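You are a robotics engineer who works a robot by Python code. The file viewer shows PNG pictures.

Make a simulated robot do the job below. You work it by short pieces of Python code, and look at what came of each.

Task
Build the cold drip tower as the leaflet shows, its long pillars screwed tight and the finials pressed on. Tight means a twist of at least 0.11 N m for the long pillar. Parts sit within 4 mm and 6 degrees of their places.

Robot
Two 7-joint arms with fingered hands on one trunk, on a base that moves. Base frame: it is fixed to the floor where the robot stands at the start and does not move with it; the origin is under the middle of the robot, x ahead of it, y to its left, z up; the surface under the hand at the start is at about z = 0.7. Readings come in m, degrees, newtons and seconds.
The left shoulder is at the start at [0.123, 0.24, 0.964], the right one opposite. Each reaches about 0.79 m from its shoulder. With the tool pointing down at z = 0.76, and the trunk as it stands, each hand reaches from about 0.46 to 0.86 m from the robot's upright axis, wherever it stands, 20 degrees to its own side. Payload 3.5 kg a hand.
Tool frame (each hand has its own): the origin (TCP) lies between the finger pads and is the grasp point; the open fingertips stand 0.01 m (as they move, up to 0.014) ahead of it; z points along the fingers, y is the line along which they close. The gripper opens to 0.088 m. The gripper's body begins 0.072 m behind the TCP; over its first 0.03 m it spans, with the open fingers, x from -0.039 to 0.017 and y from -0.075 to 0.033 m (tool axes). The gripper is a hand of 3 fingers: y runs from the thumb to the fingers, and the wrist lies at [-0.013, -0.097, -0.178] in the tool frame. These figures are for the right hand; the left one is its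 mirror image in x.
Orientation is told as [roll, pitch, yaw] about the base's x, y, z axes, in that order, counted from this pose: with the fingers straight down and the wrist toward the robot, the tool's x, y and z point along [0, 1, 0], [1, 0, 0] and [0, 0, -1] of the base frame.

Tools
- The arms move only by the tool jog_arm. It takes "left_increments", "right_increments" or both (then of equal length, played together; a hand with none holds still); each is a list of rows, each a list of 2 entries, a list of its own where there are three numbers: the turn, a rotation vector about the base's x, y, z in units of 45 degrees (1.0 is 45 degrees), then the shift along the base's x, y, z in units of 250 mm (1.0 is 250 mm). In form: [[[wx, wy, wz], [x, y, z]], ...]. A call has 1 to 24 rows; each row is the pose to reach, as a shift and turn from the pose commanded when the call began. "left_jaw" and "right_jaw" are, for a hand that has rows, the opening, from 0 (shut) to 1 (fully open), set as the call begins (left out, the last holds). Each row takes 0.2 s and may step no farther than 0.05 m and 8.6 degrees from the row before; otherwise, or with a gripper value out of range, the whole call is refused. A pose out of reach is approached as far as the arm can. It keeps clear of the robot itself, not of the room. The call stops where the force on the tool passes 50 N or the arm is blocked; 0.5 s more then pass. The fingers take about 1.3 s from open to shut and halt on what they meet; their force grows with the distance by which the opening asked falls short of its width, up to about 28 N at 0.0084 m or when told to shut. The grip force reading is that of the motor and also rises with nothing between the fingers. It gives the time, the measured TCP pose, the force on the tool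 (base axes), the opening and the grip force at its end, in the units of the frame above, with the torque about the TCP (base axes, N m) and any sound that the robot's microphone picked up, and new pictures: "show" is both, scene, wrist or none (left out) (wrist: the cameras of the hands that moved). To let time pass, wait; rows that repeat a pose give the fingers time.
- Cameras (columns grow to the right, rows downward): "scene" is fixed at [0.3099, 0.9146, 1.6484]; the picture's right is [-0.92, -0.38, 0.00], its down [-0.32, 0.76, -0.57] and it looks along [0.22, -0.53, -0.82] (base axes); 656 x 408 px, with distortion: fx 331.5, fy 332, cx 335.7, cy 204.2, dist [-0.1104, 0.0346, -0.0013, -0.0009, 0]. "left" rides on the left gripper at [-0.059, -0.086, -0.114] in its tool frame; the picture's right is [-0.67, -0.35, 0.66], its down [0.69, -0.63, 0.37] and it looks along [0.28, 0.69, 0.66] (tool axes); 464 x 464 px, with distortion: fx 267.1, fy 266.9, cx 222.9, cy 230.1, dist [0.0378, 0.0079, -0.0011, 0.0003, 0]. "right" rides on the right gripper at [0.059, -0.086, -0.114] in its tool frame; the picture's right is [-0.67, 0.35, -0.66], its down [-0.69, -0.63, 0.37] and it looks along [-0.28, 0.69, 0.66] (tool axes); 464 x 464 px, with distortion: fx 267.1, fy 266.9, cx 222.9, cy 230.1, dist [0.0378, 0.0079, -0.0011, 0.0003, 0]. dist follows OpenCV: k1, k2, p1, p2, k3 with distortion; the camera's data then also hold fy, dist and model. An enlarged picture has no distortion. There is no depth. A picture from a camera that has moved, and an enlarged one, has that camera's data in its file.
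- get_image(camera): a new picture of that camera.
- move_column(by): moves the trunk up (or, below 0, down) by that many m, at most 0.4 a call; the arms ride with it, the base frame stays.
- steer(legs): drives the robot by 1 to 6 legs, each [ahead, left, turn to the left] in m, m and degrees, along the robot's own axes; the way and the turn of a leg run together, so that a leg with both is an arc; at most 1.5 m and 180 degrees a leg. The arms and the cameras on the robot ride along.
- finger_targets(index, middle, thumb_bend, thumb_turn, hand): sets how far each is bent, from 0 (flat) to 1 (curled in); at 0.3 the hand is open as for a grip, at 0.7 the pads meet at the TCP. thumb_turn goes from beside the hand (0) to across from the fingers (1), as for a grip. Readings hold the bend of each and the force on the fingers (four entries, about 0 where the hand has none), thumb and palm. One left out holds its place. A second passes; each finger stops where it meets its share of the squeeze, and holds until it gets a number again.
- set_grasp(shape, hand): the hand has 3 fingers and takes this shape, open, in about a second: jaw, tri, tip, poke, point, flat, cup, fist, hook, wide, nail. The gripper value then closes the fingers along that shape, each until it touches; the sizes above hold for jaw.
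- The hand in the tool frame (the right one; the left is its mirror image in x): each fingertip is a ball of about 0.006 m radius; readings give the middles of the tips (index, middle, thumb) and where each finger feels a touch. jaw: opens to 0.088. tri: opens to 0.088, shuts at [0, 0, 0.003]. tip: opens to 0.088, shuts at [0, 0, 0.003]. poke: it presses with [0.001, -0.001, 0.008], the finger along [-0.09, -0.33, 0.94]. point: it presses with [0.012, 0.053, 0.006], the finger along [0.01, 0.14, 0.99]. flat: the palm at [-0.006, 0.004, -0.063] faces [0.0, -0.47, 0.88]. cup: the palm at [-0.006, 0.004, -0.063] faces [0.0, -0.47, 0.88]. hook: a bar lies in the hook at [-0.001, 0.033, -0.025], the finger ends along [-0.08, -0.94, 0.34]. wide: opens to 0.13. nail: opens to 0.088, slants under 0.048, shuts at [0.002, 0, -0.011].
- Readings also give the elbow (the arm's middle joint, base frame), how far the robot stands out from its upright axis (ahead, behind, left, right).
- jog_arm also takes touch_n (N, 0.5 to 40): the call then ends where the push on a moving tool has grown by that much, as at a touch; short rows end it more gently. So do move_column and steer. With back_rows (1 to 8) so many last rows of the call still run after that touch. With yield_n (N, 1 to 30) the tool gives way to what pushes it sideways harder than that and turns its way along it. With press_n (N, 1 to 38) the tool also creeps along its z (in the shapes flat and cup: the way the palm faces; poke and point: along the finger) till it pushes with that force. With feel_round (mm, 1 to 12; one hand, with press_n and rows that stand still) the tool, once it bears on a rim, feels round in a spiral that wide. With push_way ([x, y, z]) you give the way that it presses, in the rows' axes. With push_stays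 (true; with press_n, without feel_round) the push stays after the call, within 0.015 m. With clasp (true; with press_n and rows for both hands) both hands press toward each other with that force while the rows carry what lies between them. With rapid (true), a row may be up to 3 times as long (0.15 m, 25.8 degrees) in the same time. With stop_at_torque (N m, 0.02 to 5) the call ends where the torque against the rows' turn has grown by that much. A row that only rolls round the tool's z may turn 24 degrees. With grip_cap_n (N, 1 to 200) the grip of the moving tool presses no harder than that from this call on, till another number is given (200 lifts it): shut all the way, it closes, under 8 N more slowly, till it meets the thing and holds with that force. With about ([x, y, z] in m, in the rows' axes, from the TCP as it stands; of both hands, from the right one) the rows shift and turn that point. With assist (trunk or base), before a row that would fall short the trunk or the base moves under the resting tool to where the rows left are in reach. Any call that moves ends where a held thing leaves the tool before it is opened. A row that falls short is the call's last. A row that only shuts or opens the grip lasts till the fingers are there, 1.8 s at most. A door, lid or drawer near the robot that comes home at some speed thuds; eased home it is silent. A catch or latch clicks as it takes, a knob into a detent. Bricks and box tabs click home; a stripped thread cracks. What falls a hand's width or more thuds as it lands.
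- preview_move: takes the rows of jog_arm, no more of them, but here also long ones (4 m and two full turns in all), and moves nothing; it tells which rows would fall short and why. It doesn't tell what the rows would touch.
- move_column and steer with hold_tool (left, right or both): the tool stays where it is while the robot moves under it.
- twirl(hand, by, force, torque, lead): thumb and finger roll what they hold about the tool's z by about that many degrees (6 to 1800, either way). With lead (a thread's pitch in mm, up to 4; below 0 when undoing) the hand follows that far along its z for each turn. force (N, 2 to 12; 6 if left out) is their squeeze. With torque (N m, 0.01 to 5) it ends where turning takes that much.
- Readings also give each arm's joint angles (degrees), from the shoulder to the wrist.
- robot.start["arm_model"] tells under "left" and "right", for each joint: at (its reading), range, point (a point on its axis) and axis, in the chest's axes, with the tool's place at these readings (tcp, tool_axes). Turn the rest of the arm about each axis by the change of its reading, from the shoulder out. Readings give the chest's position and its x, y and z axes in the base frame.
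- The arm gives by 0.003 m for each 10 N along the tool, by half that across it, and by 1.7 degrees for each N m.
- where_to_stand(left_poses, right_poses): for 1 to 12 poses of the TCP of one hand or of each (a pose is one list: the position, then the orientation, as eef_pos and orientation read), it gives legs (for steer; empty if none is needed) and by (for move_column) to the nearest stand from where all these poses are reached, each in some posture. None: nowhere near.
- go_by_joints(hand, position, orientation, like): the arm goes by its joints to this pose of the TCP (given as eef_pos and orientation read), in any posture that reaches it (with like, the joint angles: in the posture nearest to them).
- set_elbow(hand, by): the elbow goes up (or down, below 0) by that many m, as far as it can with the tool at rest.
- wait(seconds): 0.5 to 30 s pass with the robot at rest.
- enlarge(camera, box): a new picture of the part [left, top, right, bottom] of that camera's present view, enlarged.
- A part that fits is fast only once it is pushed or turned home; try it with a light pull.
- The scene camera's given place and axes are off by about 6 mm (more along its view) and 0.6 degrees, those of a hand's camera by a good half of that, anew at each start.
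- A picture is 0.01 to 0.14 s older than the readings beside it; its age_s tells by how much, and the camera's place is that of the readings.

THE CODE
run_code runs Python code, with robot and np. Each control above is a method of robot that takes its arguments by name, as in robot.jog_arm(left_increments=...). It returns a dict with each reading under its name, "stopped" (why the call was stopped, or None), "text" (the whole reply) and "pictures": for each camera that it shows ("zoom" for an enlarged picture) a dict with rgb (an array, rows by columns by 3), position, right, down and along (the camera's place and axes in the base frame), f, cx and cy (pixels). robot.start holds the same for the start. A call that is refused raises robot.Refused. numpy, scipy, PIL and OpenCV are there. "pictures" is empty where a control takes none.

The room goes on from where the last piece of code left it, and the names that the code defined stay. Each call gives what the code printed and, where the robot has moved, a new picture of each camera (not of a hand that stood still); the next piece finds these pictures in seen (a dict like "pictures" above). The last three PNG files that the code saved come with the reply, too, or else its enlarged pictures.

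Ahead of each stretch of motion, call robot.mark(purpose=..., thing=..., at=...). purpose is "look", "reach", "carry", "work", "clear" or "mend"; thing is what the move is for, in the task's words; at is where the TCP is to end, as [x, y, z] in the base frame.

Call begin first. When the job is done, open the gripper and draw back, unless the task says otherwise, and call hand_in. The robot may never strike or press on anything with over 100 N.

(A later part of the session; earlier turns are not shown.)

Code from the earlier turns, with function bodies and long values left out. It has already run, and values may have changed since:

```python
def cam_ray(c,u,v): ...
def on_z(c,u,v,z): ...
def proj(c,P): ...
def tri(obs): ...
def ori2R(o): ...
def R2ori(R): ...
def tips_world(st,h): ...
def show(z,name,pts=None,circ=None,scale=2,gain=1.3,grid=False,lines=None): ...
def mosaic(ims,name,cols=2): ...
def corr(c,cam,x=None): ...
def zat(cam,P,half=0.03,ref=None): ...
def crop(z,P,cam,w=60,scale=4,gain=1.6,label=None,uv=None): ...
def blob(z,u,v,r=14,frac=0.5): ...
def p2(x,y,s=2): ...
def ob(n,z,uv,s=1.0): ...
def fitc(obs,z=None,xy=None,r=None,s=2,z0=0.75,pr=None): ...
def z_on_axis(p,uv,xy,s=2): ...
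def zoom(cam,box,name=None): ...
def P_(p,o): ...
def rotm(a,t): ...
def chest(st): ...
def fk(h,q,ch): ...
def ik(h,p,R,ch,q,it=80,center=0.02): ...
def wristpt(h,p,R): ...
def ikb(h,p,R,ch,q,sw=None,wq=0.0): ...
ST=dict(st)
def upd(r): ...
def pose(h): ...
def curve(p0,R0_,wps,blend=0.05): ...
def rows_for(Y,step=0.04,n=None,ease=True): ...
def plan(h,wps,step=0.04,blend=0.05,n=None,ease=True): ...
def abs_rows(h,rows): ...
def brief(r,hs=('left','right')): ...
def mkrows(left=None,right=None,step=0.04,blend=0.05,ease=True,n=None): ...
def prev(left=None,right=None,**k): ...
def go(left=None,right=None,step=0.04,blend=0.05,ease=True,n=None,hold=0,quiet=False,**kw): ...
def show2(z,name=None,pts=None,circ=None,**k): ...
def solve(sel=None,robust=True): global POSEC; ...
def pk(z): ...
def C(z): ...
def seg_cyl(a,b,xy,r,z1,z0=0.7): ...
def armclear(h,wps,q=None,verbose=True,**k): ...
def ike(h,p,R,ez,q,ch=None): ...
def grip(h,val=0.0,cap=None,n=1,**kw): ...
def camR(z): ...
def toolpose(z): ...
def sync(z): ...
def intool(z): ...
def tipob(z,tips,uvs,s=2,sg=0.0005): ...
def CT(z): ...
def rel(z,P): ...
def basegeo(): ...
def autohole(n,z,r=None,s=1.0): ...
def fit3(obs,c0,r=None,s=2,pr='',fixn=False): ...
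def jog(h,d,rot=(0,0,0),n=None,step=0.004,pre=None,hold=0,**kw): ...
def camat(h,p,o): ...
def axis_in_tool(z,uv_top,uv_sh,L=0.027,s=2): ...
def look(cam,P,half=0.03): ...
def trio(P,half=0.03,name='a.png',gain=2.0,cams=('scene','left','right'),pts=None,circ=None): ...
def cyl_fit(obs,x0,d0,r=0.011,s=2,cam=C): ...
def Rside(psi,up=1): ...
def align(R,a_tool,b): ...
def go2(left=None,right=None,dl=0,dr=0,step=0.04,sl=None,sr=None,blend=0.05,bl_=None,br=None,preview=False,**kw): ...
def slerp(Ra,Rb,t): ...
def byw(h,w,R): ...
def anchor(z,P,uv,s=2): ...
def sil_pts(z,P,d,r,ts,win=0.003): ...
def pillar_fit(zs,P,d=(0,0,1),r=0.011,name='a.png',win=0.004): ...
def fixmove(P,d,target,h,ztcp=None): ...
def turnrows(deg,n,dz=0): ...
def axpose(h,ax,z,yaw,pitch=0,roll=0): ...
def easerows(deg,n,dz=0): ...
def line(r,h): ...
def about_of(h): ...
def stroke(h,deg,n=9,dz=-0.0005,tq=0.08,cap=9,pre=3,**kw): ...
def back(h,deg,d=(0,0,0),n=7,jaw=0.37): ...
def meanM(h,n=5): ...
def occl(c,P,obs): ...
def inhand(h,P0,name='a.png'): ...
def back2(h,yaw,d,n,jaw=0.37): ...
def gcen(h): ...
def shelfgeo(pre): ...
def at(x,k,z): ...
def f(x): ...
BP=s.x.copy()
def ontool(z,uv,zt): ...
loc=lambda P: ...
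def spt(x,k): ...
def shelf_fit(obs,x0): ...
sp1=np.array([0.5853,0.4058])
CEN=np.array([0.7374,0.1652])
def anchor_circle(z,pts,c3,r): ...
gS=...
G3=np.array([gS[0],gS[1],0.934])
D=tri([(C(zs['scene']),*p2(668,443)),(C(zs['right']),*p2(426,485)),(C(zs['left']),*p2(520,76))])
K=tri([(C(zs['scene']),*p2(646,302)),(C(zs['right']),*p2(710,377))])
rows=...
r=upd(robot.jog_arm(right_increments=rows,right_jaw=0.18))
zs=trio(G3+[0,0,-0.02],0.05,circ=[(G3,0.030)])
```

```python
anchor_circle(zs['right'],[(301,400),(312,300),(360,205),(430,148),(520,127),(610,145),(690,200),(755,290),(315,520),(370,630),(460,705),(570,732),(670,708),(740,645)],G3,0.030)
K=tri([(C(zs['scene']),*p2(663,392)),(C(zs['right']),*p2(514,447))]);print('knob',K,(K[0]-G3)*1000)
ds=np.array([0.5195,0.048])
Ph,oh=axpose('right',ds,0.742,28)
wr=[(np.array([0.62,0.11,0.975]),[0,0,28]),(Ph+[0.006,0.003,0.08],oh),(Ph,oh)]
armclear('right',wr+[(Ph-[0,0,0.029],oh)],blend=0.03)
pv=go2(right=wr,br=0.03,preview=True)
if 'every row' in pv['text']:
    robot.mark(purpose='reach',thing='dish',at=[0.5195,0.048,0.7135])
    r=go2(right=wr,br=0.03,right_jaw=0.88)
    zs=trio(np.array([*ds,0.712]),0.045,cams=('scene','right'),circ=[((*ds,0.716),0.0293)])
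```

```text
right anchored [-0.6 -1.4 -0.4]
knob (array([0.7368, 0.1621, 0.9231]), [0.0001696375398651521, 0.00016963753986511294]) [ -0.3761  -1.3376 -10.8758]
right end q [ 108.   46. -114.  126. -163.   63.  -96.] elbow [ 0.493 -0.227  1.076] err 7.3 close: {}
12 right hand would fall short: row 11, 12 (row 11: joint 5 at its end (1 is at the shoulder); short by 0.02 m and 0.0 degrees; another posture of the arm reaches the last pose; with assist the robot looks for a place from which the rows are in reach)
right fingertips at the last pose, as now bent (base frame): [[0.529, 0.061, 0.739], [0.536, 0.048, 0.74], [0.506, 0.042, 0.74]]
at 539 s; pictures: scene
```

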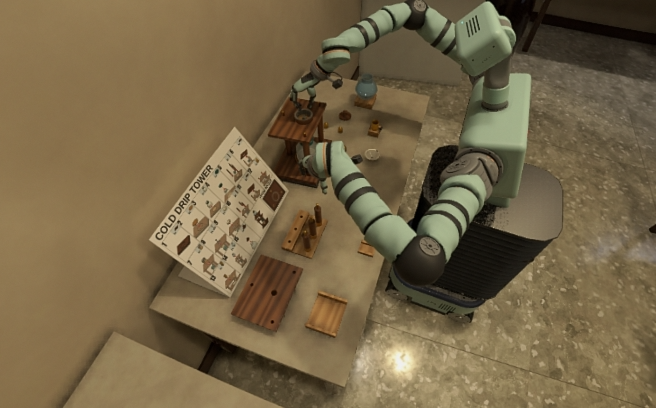

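```python
for yaw in (40,50,58):
    Ph,oh=axpose('right',ds,0.742,yaw)
    wr=[(np.array([0.62,0.11,0.975]),[0,0,(28+yaw)/2-3]),(Ph+[0.006,0.003,0.08],[0,0,yaw-4]),(Ph,oh),(Ph-[0,0,0.029],oh)]
    armclear('right',wr,blend=0.03);pv=go2(right=wr,br=0.03,preview=True)
zR2=zat('right',np.array([0.725,0.165,0.92]),0.10);show2(zR2,'a.png',gain=2,circ=[((*CEN,0.916),0.030),((*CEN,0.934),0.030)]+[(at(BP,k,0.916),0.005) for k in 'rl'])
```

```text
right end q [  84.   55.  -89.  127. -163.   64. -129.] elbow [ 0.456 -0.296  0.988] err 3.9 close: {}
13 right hand would fall short: row 12, 13 (row 12: joint 5 at its end (1 is at the shoulder); short by 0.025 m and 1.0 degrees; another posture of the arm reaches the last pose; with assist the robot looks for a place from which the rows are in reach)
right fingertips at the last pose, as now bent (base frame): [[0.526, 0.063, 0.71], [0.535, 0.051, 0.711], [0.507, 0.04, 0.711]]
right end q [  91.   56.  -99.  127. -163.   52. -127.] elbow [ 0.462 -0.292  1.016] err 0.0 close: {}
13 every row is in reach
right fingertips at the last pose, as now bent (base frame): [[0.523, 0.064, 0.71], [0.535, 0.054, 0.711], [0.509, 0.038, 0.711]]
right end q [  97.   56. -106.  125. -158.   41. -127.] elbow [ 0.468 -0.285  1.041] err 0.0 close: {}
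13 every row is in reach
right fingertips at the last pose, as now bent (base frame): [[0.521, 0.064, 0.71], [0.534, 0.056, 0.711], [0.511, 0.036, 0.711]]
at 539 s; pictures: scene, a.png
```

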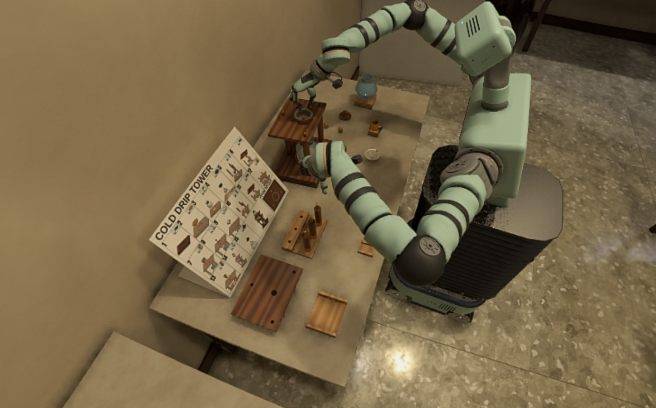

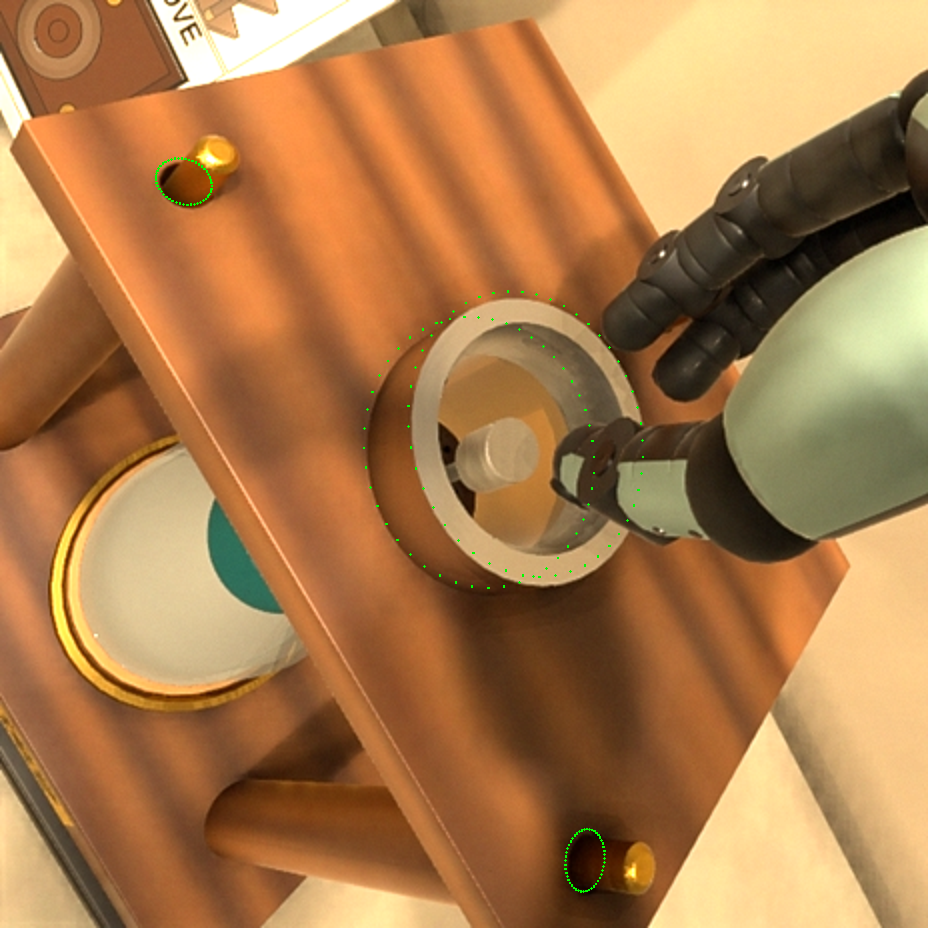

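```python
yaw=54
Ph,oh=axpose('right',ds,0.742,yaw)
wr=[(np.array([0.62,0.11,0.975]),[0,0,37]),(Ph+[0.006,0.003,0.08],[0,0,yaw-4]),(Ph,oh)]
robot.mark(purpose='reach',thing='dish',at=[0.5195,0.048,0.7135])
r=go2(right=wr,br=0.03,right_jaw=0.88)
zs=trio(np.array([*ds,0.712]),0.045,cams=('scene','right'),circ=[((*ds,0.716),0.0293)])
```

```text
t 542.0 stopped: None
  right [0.5176, 0.0486, 0.7434] [-0.3, -0.1, 53.7] F [-0.4, 0.3, 0.4] M [0.03, 0.02, -0.05] open 0.0787 gf 0.1
     q [105.0, 57.2, -109.2, 129.9, -159.7, 44.9, -119.0] elb [0.472, -0.2793, 1.0759] ff [0.0, 0.0, 0.0, 0.0, 0.0, 0.1]
  > right joints allow a turn about the tool's z of: [10.0, -140.0]
at 542 s; pictures: scene, right, a.png, b.png
```

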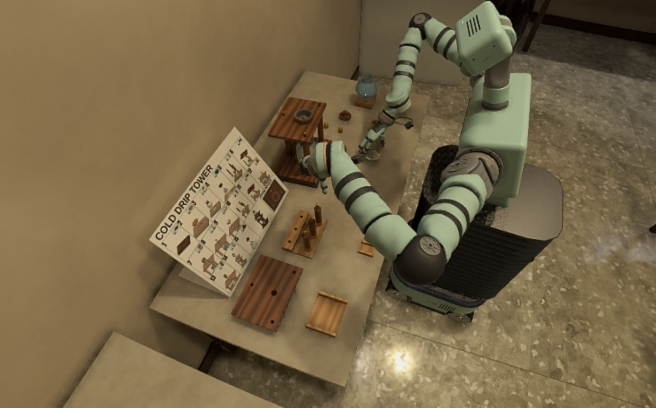

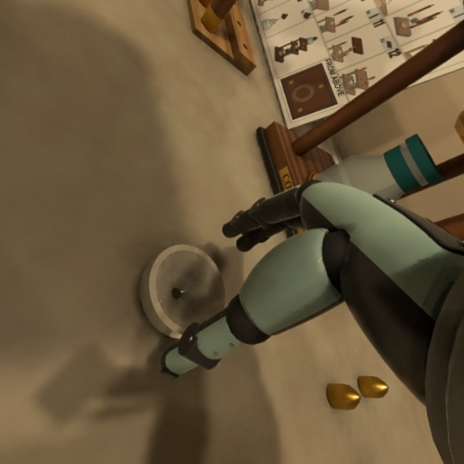

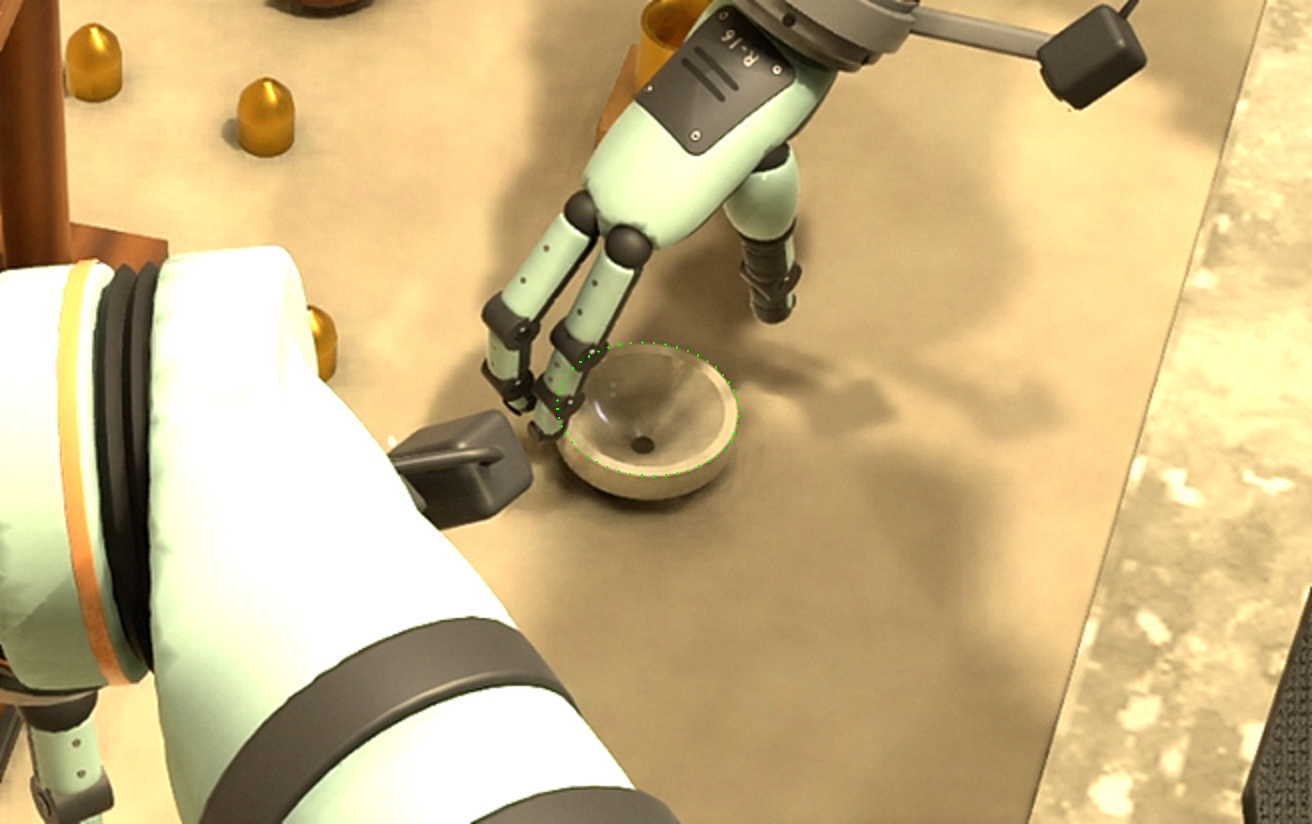

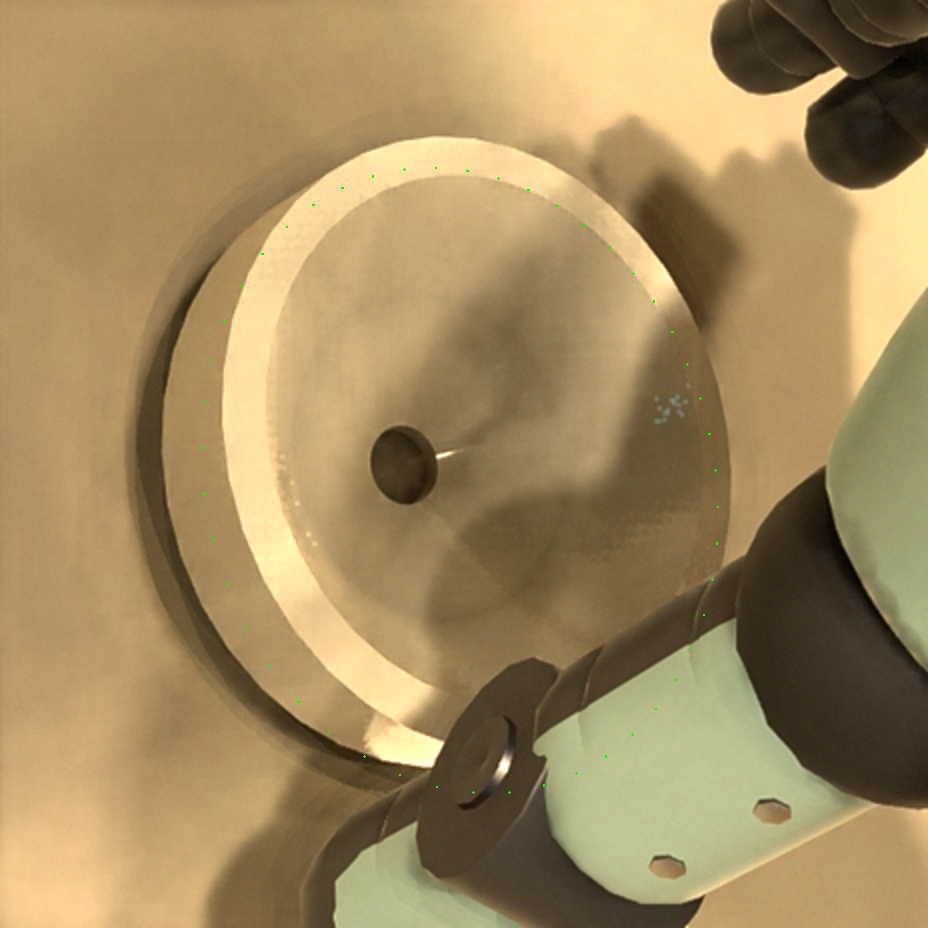

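```python
z=zs['right']
pts=[(222,420),(232,320),(270,232),(340,165),(440,136),(540,158),(630,225),(695,325),(728,440),(728,540),(235,510),(275,610),(335,685),(400,727)]
x1=fitc([(z,pts)],r=0.0293,z0=0.716,pr='free z');print(rel(z,x1[:3]))
x2=fitc([(z,pts)],z=0.716,pr='z fixed');print(rel(z,x2[:3]))
x3=fitc([(z,[(162,440),(172,345),(205,275),(175,530),(215,630),(290,715),(350,752)])],xy=x2,r=x2[3],z0=0.705,pr='bottom')
x4=fitc([(zs['scene'],[(610,347),(655,342),(705,355),(733,385),(737,425),(710,460),(655,476),(600,467),(567,440)])],z=0.716,pr='scene')
print(toolpose(z)[0],ST['right_eef_pos'])
```

```text
free z [0.5203 0.0508 0.7177 0.0293] rms mm 0.13
[0.0007 0.0033 0.0248]
z fixed [0.5216 0.0513 0.716  0.0297] rms mm 0.13
[-0.0001  0.0044  0.0266]
bottom [0.5216 0.0513 0.7051 0.0297] rms mm 0.17
scene [0.5198 0.0478 0.716  0.0298] rms mm 0.56
[0.5187 0.0478 0.7425] [0.5176, 0.0486, 0.7434]
at 542 s; pictures: none, as the robot has not moved
```

```python
p,R=pose('right');d=R@np.array([0.0012,0.0035,0.0283]);print(d)
r=jog('right',d,n=5,pre=0.5)
r=grip('right',0.0,10,n=3);print(r['right_touch'],r['right_mean force']);gcen('right')
zR=zat('right',np.array([*ds,0.712]),0.045);show2(zR,'a.png',gain=2)
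```

```text
[ 0.0013  0.0035 -0.0283]
t 544.0 stopped: None
  right [0.5206, 0.0525, 0.7141] [-0.3, -0.1, 53.7] F [0.0, -0.5, -0.3] M [-0.02, -0.01, -0.01] open 0.0785 gf 0.0
     q [100.1, 54.1, -108.7, 126.3, -164.2, 45.2, -118.1] elb [0.4734, -0.2755, 1.0492] ff [0.1, 0.0, 0.0, 0.0, 0.0, 0.0]
  > right joints allow a turn about the tool's z of: [0.0, -140.0]
t 546.1 stopped: None
  right [0.5205, 0.0526, 0.714] [-0.3, -0.1, 53.7] F [0.1, 1.2, 0.3] M [0.02, 0.02, 0.0] open 0.0506 gf 10.3
     q [100.1, 54.1, -108.7, 126.3, -164.2, 45.3, -118.0] elb [0.4734, -0.2755, 1.0492] ff [4.8, 3.9, 0.0, 0.0, 8.9, 0.0]
  > right joints allow a turn about the tool's z of: [0.0, -140.0]
   tips [[0.0051, 0.0286, 0.0025], [-0.01, 0.0289, 0.003], [-0.0004, -0.0353, 0.0036]]
[[0.004, 0.0254, 0.0033], [-0.0089, 0.0251, 0.0028], [0.0003, -0.0308, 0.002]] [0.04, -0.18, 0.04]
grip centre mm [-3.1 -2.9] thumb x -0.4 r 32.5
at 546 s; pictures: scene, right, a.png
```

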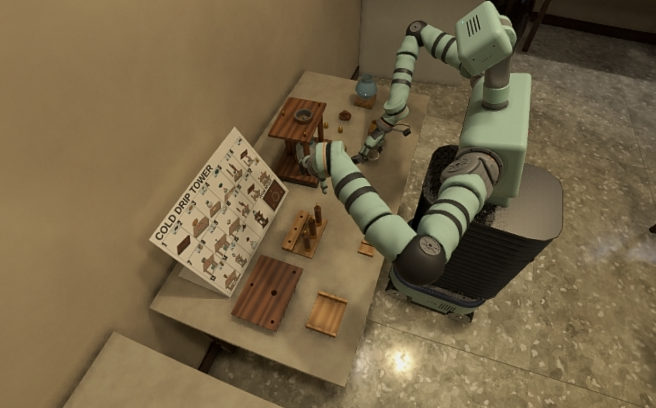

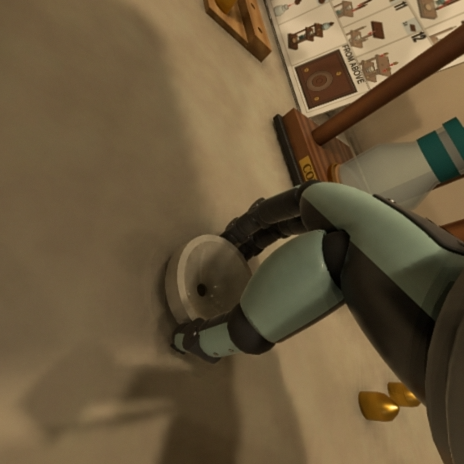

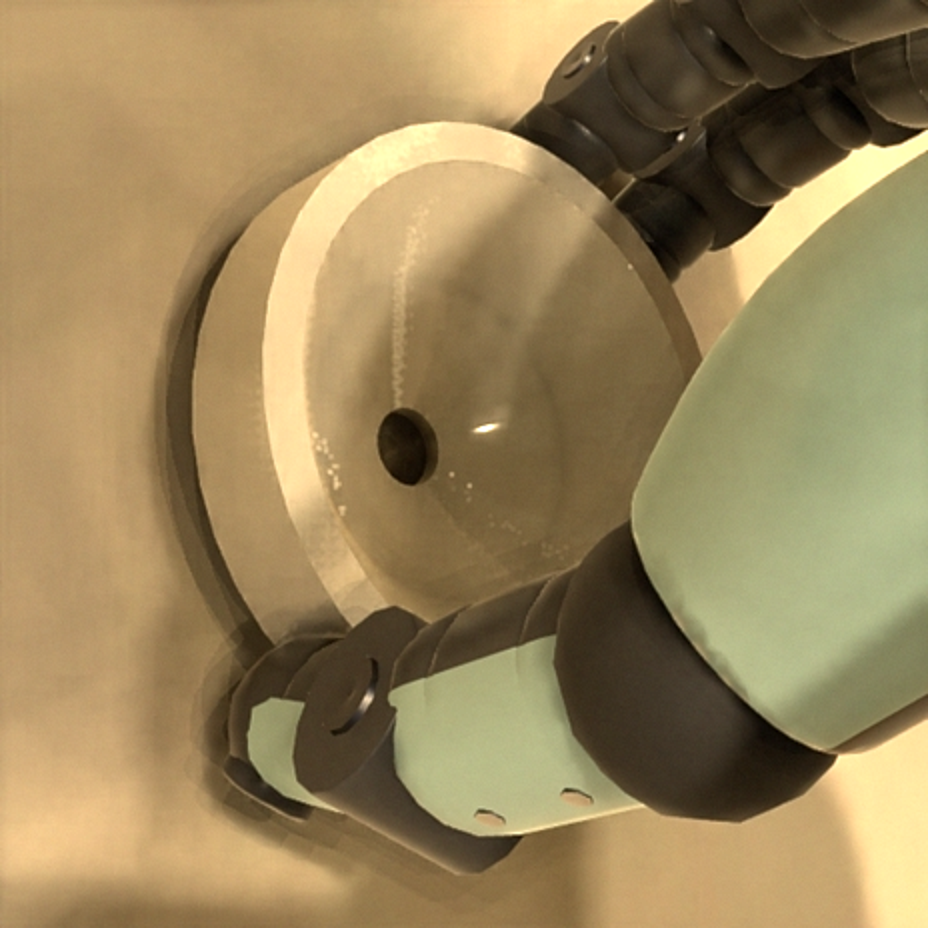

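```python
p,R=pose('right');of=[0,0,28];Rf=ori2R(of)
Pf=np.array([G3[0],G3[1]+0.0005,0.957])-Rf@np.array([-0.0025,-0.003,0])
wr=[(p+[0.002,0.001,0.06],[0,0,53]),(np.array([0.60,0.10,0.965]),[0,0,38]),(Pf+[-0.01,-0.004,0.022],of),(Pf,of)]
armclear('right',wr,blend=0.03)
pv=go2(right=wr,br=0.03,sr=0.035,preview=True)
if 'every row' in pv['text']:
    robot.mark(purpose='carry',thing='dish',at=[float(Pf[0]),float(Pf[1]),0.942])
    r=go2(right=wr,br=0.03,sr=0.035)
    zs=trio(G3+[0,0,0.01],0.05,circ=[(G3,0.030)])
```

```text
right end q [ 128.   31.  -98.   68. -100.   59. -155.] elbow [ 0.489 -0.119  1.164] err 0.0 close: {}
15 every row is in reach
right fingertips at the last pose, as now bent (base frame): [[0.761, 0.186, 0.955], [0.768, 0.172, 0.955], [0.707, 0.151, 0.955]]
t 549.7 stopped: None
  right [0.7386, 0.1686, 0.9581] [0.1, 0.2, 28.3] F [-0.9, 1.3, -0.1] M [0.01, 0.0, -0.01] open 0.0502 gf 10.2
     q [128.3, 31.0, -100.5, 68.9, -97.2, 57.1, -154.8] elb [0.4836, -0.1202, 1.1743] ff [4.9, 4.2, 0.0, 0.1, 8.8, 0.0]
  > right joints allow a turn about the tool's z of: [50.0, -10.0]
at 550 s; pictures: scene, right, a.png, b.png, c.png
```

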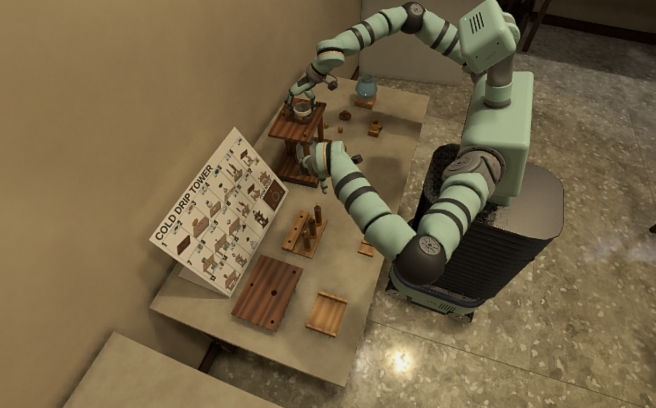

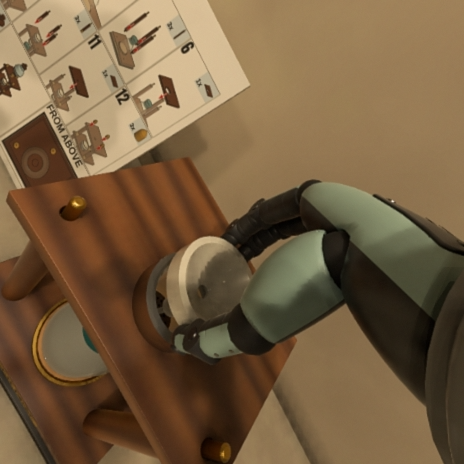

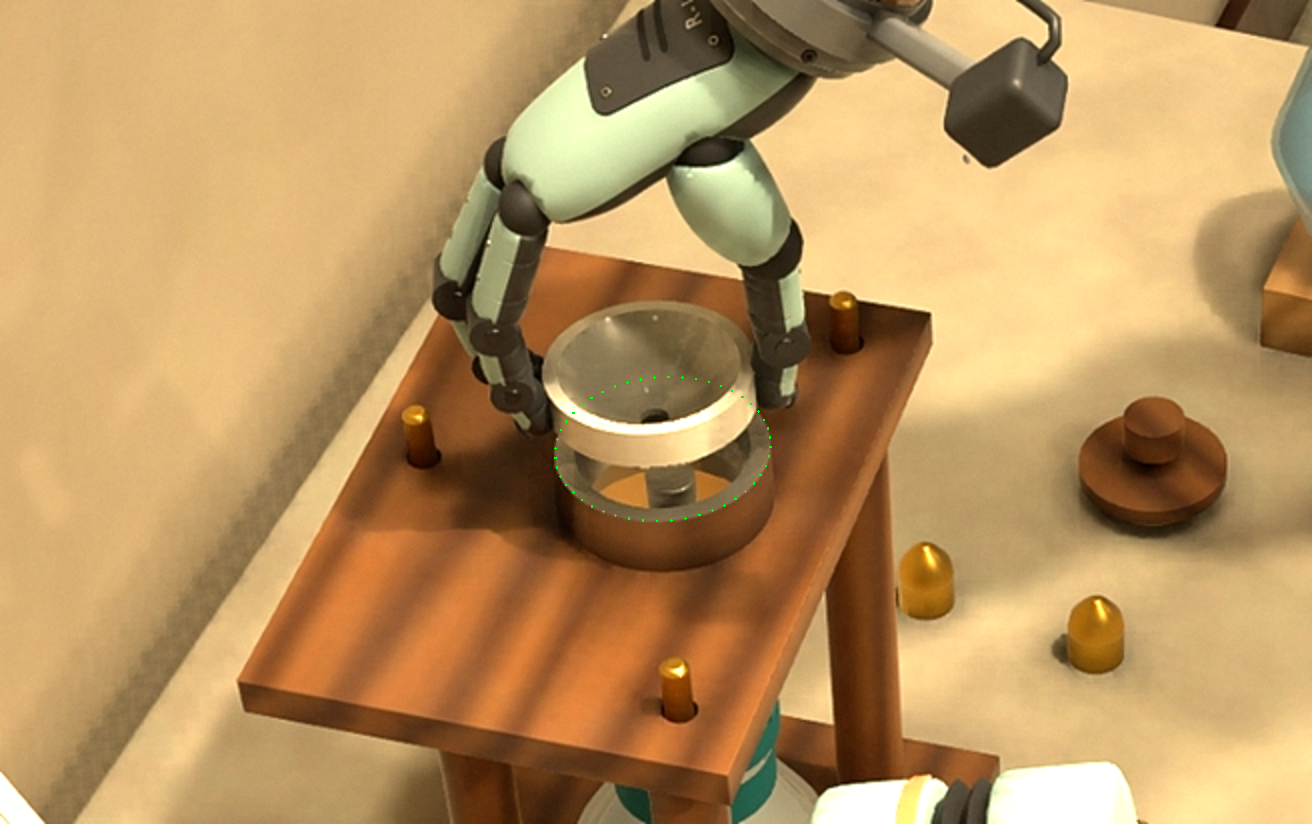

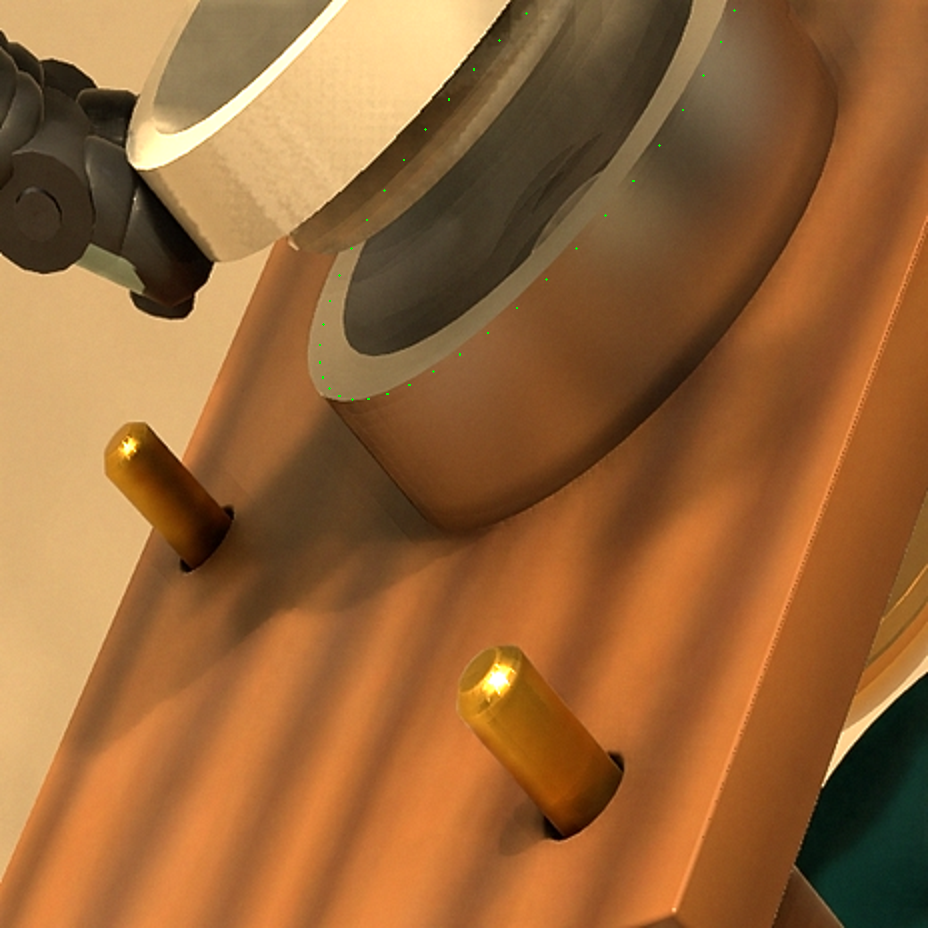

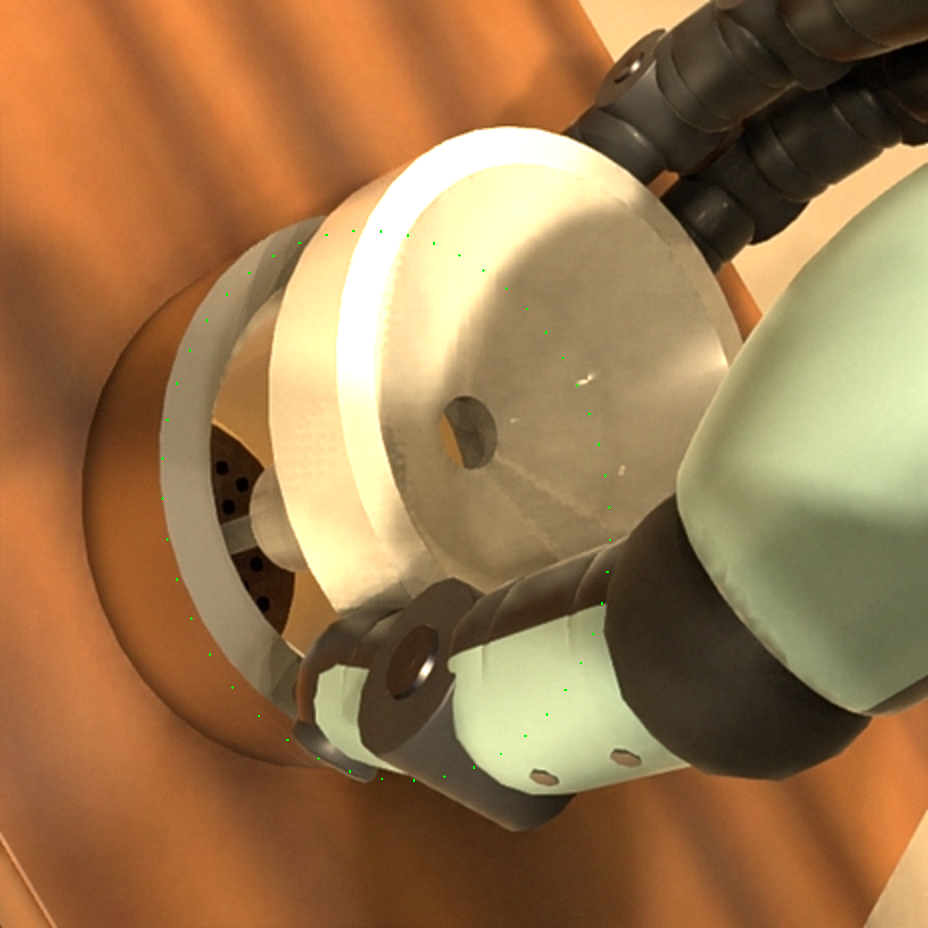

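```python
anchor_circle(zs['right'],[(325,216),(270,235),(215,285),(175,365),(160,450),(166,530),(192,610),(240,678),(290,717)],G3,0.030)
anchor_circle(zs['left'],[(335,258),(312,320),(310,370),(325,396),(360,400),(430,368),(520,295),(600,205),(680,95),(727,5)],G3,0.030)
oS=(zs['scene'],[(543,372),(558,335),(600,309),(655,301),(710,312),(745,342),(752,380),(725,415),(660,434),(595,427),(557,404)])
oR=(zs['right'],[(337,360),(345,275),(380,195),(440,143),(510,126),(585,143),(660,195),(715,270),(740,335),(350,460),(385,550)])
oL=(zs['left'],[(198,3),(160,60),(132,120),(129,155),(148,170),(200,148),(270,90),(345,5)])
xd=fitc([oS,oR,oL],z0=0.96,pr='dish top');print((xd[:2]-G3[:2])*1000)
H=tri([(C(zs['scene']),*p2(654,418)),(C(zs['right']),*p2(468,432))]);print(H,(H[0]-G3)*1000)
```

```text
right anchored [-0.5 -2.2 -0.2]
left anchored [-1.  -0.8 -0.7]
dish top [0.7381 0.1645 0.9624 0.0278] rms mm 1.33
[0.945  1.0702]
(array([0.7383, 0.1644, 0.9448]), [3.16443462514211e-05, 3.164434625142348e-05]) [ 1.2202  0.9532 10.7625]
at 550 s; pictures: none, as the robot has not moved
```

```python
r=jog('right',[-0.001,0,-0.020],step=0.003,pre=0.3,touch_n=3)
zs=trio(G3+[0,0,0.0],0.05,cams=('scene','left'))
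```

```text
t 551.8 stopped: stopped in row 7 (right hand): the force on the tool changed by as much as was asked; the commanded pose now lies on the row's line, as far along as the tool got
  right [0.7362, 0.1677, 0.9408] [0.1, 0.2, 28.3] F [0.3, 0.2, 0.5] M [-0.01, 0.0, -0.01] open 0.0502 gf 10.1
     q [127.1, 30.8, -101.1, 70.1, -98.8, 55.4, -152.3] elb [0.485, -0.12, 1.1681] ff [4.6, 4.8, 0.1, 0.1, 8.8, 0.1]
  > right joints allow a turn about the tool's z of: [50.0, -10.0]
  > stopped in row 7 (right hand): the force on the tool changed by as much as was asked; the commanded pose now lies on the row's line, as far along as the tool got
at 552 s; pictures: scene, right, a.png, b.png
```

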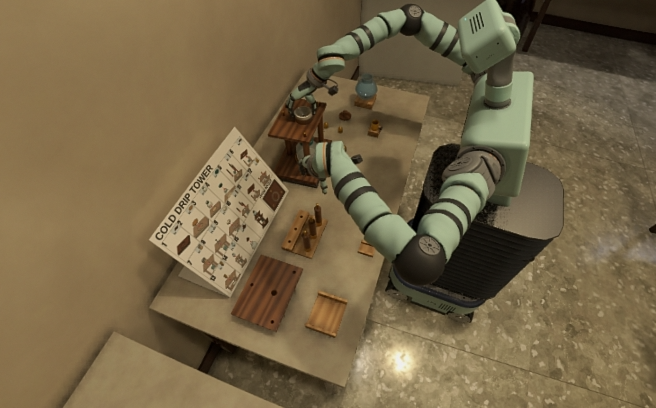

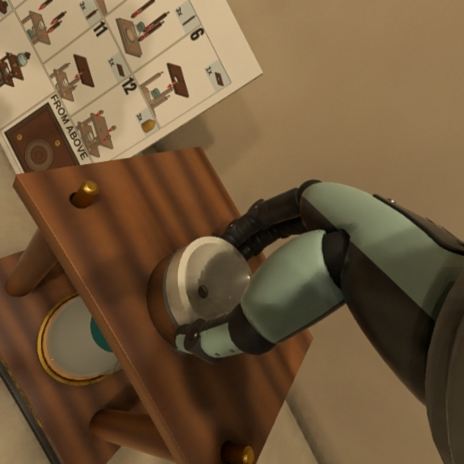

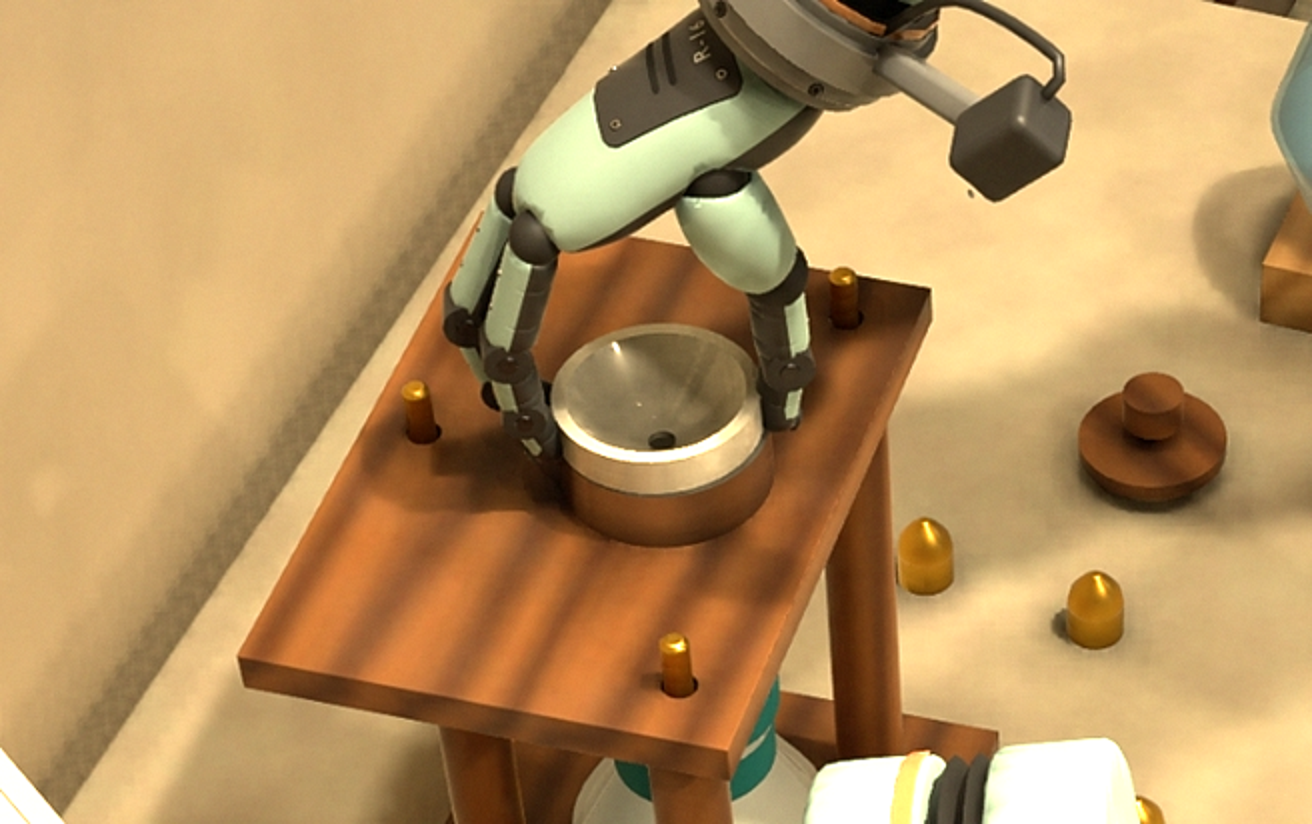

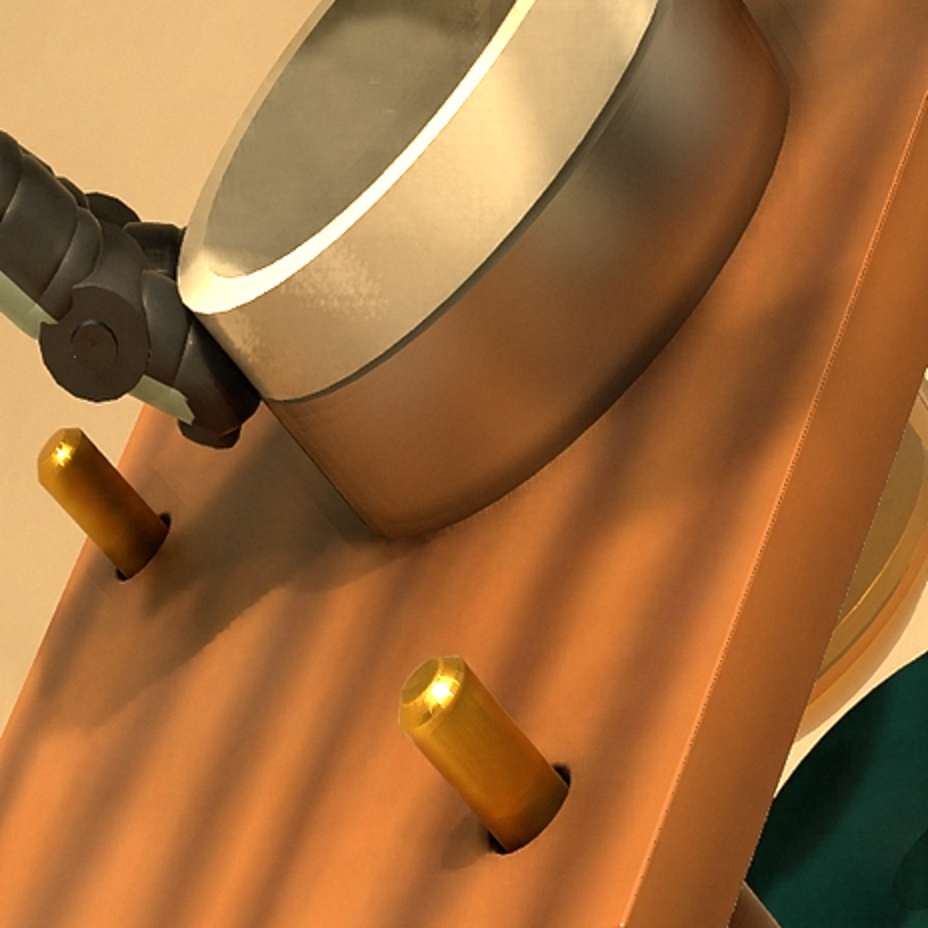

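```python
q0=np.radians(ST['right_joint angles']);ch=chest(ST)
tg=[at(BP,k,z) for k in 'rlb' for z in(0.925,1.04)]
res=[]
for x in (0.66,0.69,0.72):
  for y in (-0.10,-0.06):
    for z in (0.96,1.0,1.04):
      for o in ([30,0,20],[40,0,15],[45,0,25],[40,-10,25],[50,0,10],[35,10,15]):
        P=np.array([x,y,z]);c=camat('right',P,o);uv=proj(c,tg)
        if (uv>15).all() and (uv<450).all():
            q,e,ea,pts=ikb('right',P,ori2R(o),ch,q0,None,0.002)
            if e<0.001 and ea<0.5: res.append((x,y,z,o,np.degrees(q).round(),uv.round(0).astype(int).tolist(),c['position'].round(3)))
for a in res: print(a)
```

```text
(0.66, -0.06, 1.04, [30, 0, 20], array([ 120.,   83.,  -89.,  100.,  -72.,   55., -167.]), [[137, 226], [138, 137], [47, 162], [17, 61], [150, 164], [153, 82]], array([ 0.58 , -0.095,  1.169]))
at 552 s; pictures: none, as the robot has not moved
```

```python
p,R=pose('right')
wr=[(np.array([p[0],p[1],0.99]),[0,0,28]),(np.array([0.70,-0.06,1.0]),[28,0,17])]
c=camat('right',wr[-1][0],wr[-1][1]);print(proj(c,tg).round())
wl=[axpose('left',sp1,0.845,-15)]
armclear('right',wr,blend=0.025);armclear('left',wl+[axpose('left',sp1,0.79,-15)])
pv=go2(left=wl,right=wr,dr=2,br=0.025,sl=0.015,preview=True)
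if 'every row' in pv['text']:
    robot.mark(purpose='reach',thing='short pillar',at=[0.585,0.406,0.79])
    r=go2(left=wl,right=wr,dr=2,br=0.025,sl=0.015,right_jaw=0.8,left_jaw=0.42)
    top=np.array([*sp1,0.822])
    zs=trio(top-[0,0,0.015],0.035,pts=[top,top-[0,0,0.022]],cams=('scene','left'))
```

```text
[[  92.  215.]
 [  76.   89.]
 [ -26.  134.]
 [-104.  -23.]
 [ 112.  141.]
 [ 107.   30.]]
right end q [ 115.   77.  -90.   94.  -76.   51. -165.] elbow [ 0.399 -0.342  1.152] err 0.0 close: {}
left end q [ 49.  92. -47. 125.  70. -54.  62.] elbow [0.291 0.629 1.047] err 0.0 close: {('hand', 'sp1'): np.float64(0.02), ('hand', 'sp2'): np.float64(0.027)}
11 every row is in reach
left fingertips at the last pose, as now bent (base frame): [[0.626, 0.387, 0.842], [0.629, 0.4, 0.842], [0.541, 0.415, 0.843]]
right fingertips at the last pose, as now bent (base frame): [[0.727, -0.046, 0.999], [0.73, -0.058, 0.994], [0.668, -0.069, 0.998]]
t 554.3 stopped: None
  left [0.5847, 0.4037, 0.8462] [0.1, -0.1, -14.8] F [-0.7, -0.8, 0.5] M [0.01, 0.01, 0.0] open 0.0344 gf 0.0
     q [54.8, 98.6, -44.6, 128.0, 82.3, -56.5, 59.5] elb [0.2792, 0.6253, 1.0843] ff [0.0, 0.0, 0.1, 0.0, 0.0, 0.1]
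  right [0.6999, -0.0607, 1.001] [28.4, -0.2, 16.8] F [0.8, -0.3, 0.1] M [0.0, 0.01, 0.0] open 0.0714 gf 0.0
     q [115.9, 77.8, -89.5, 95.0, -76.0, 50.5, -163.9] elb [0.3929, -0.3465, 1.1532] ff [0.0, 0.0, 0.1, 0.0, 0.0, 0.0]
  > left joints allow a turn about the tool's z of: [110.0, -70.0]
  > right joints allow a turn about the tool's z of: [140.0, 0.0]
at 554 s; pictures: scene, right, left, a.png, b.png
```

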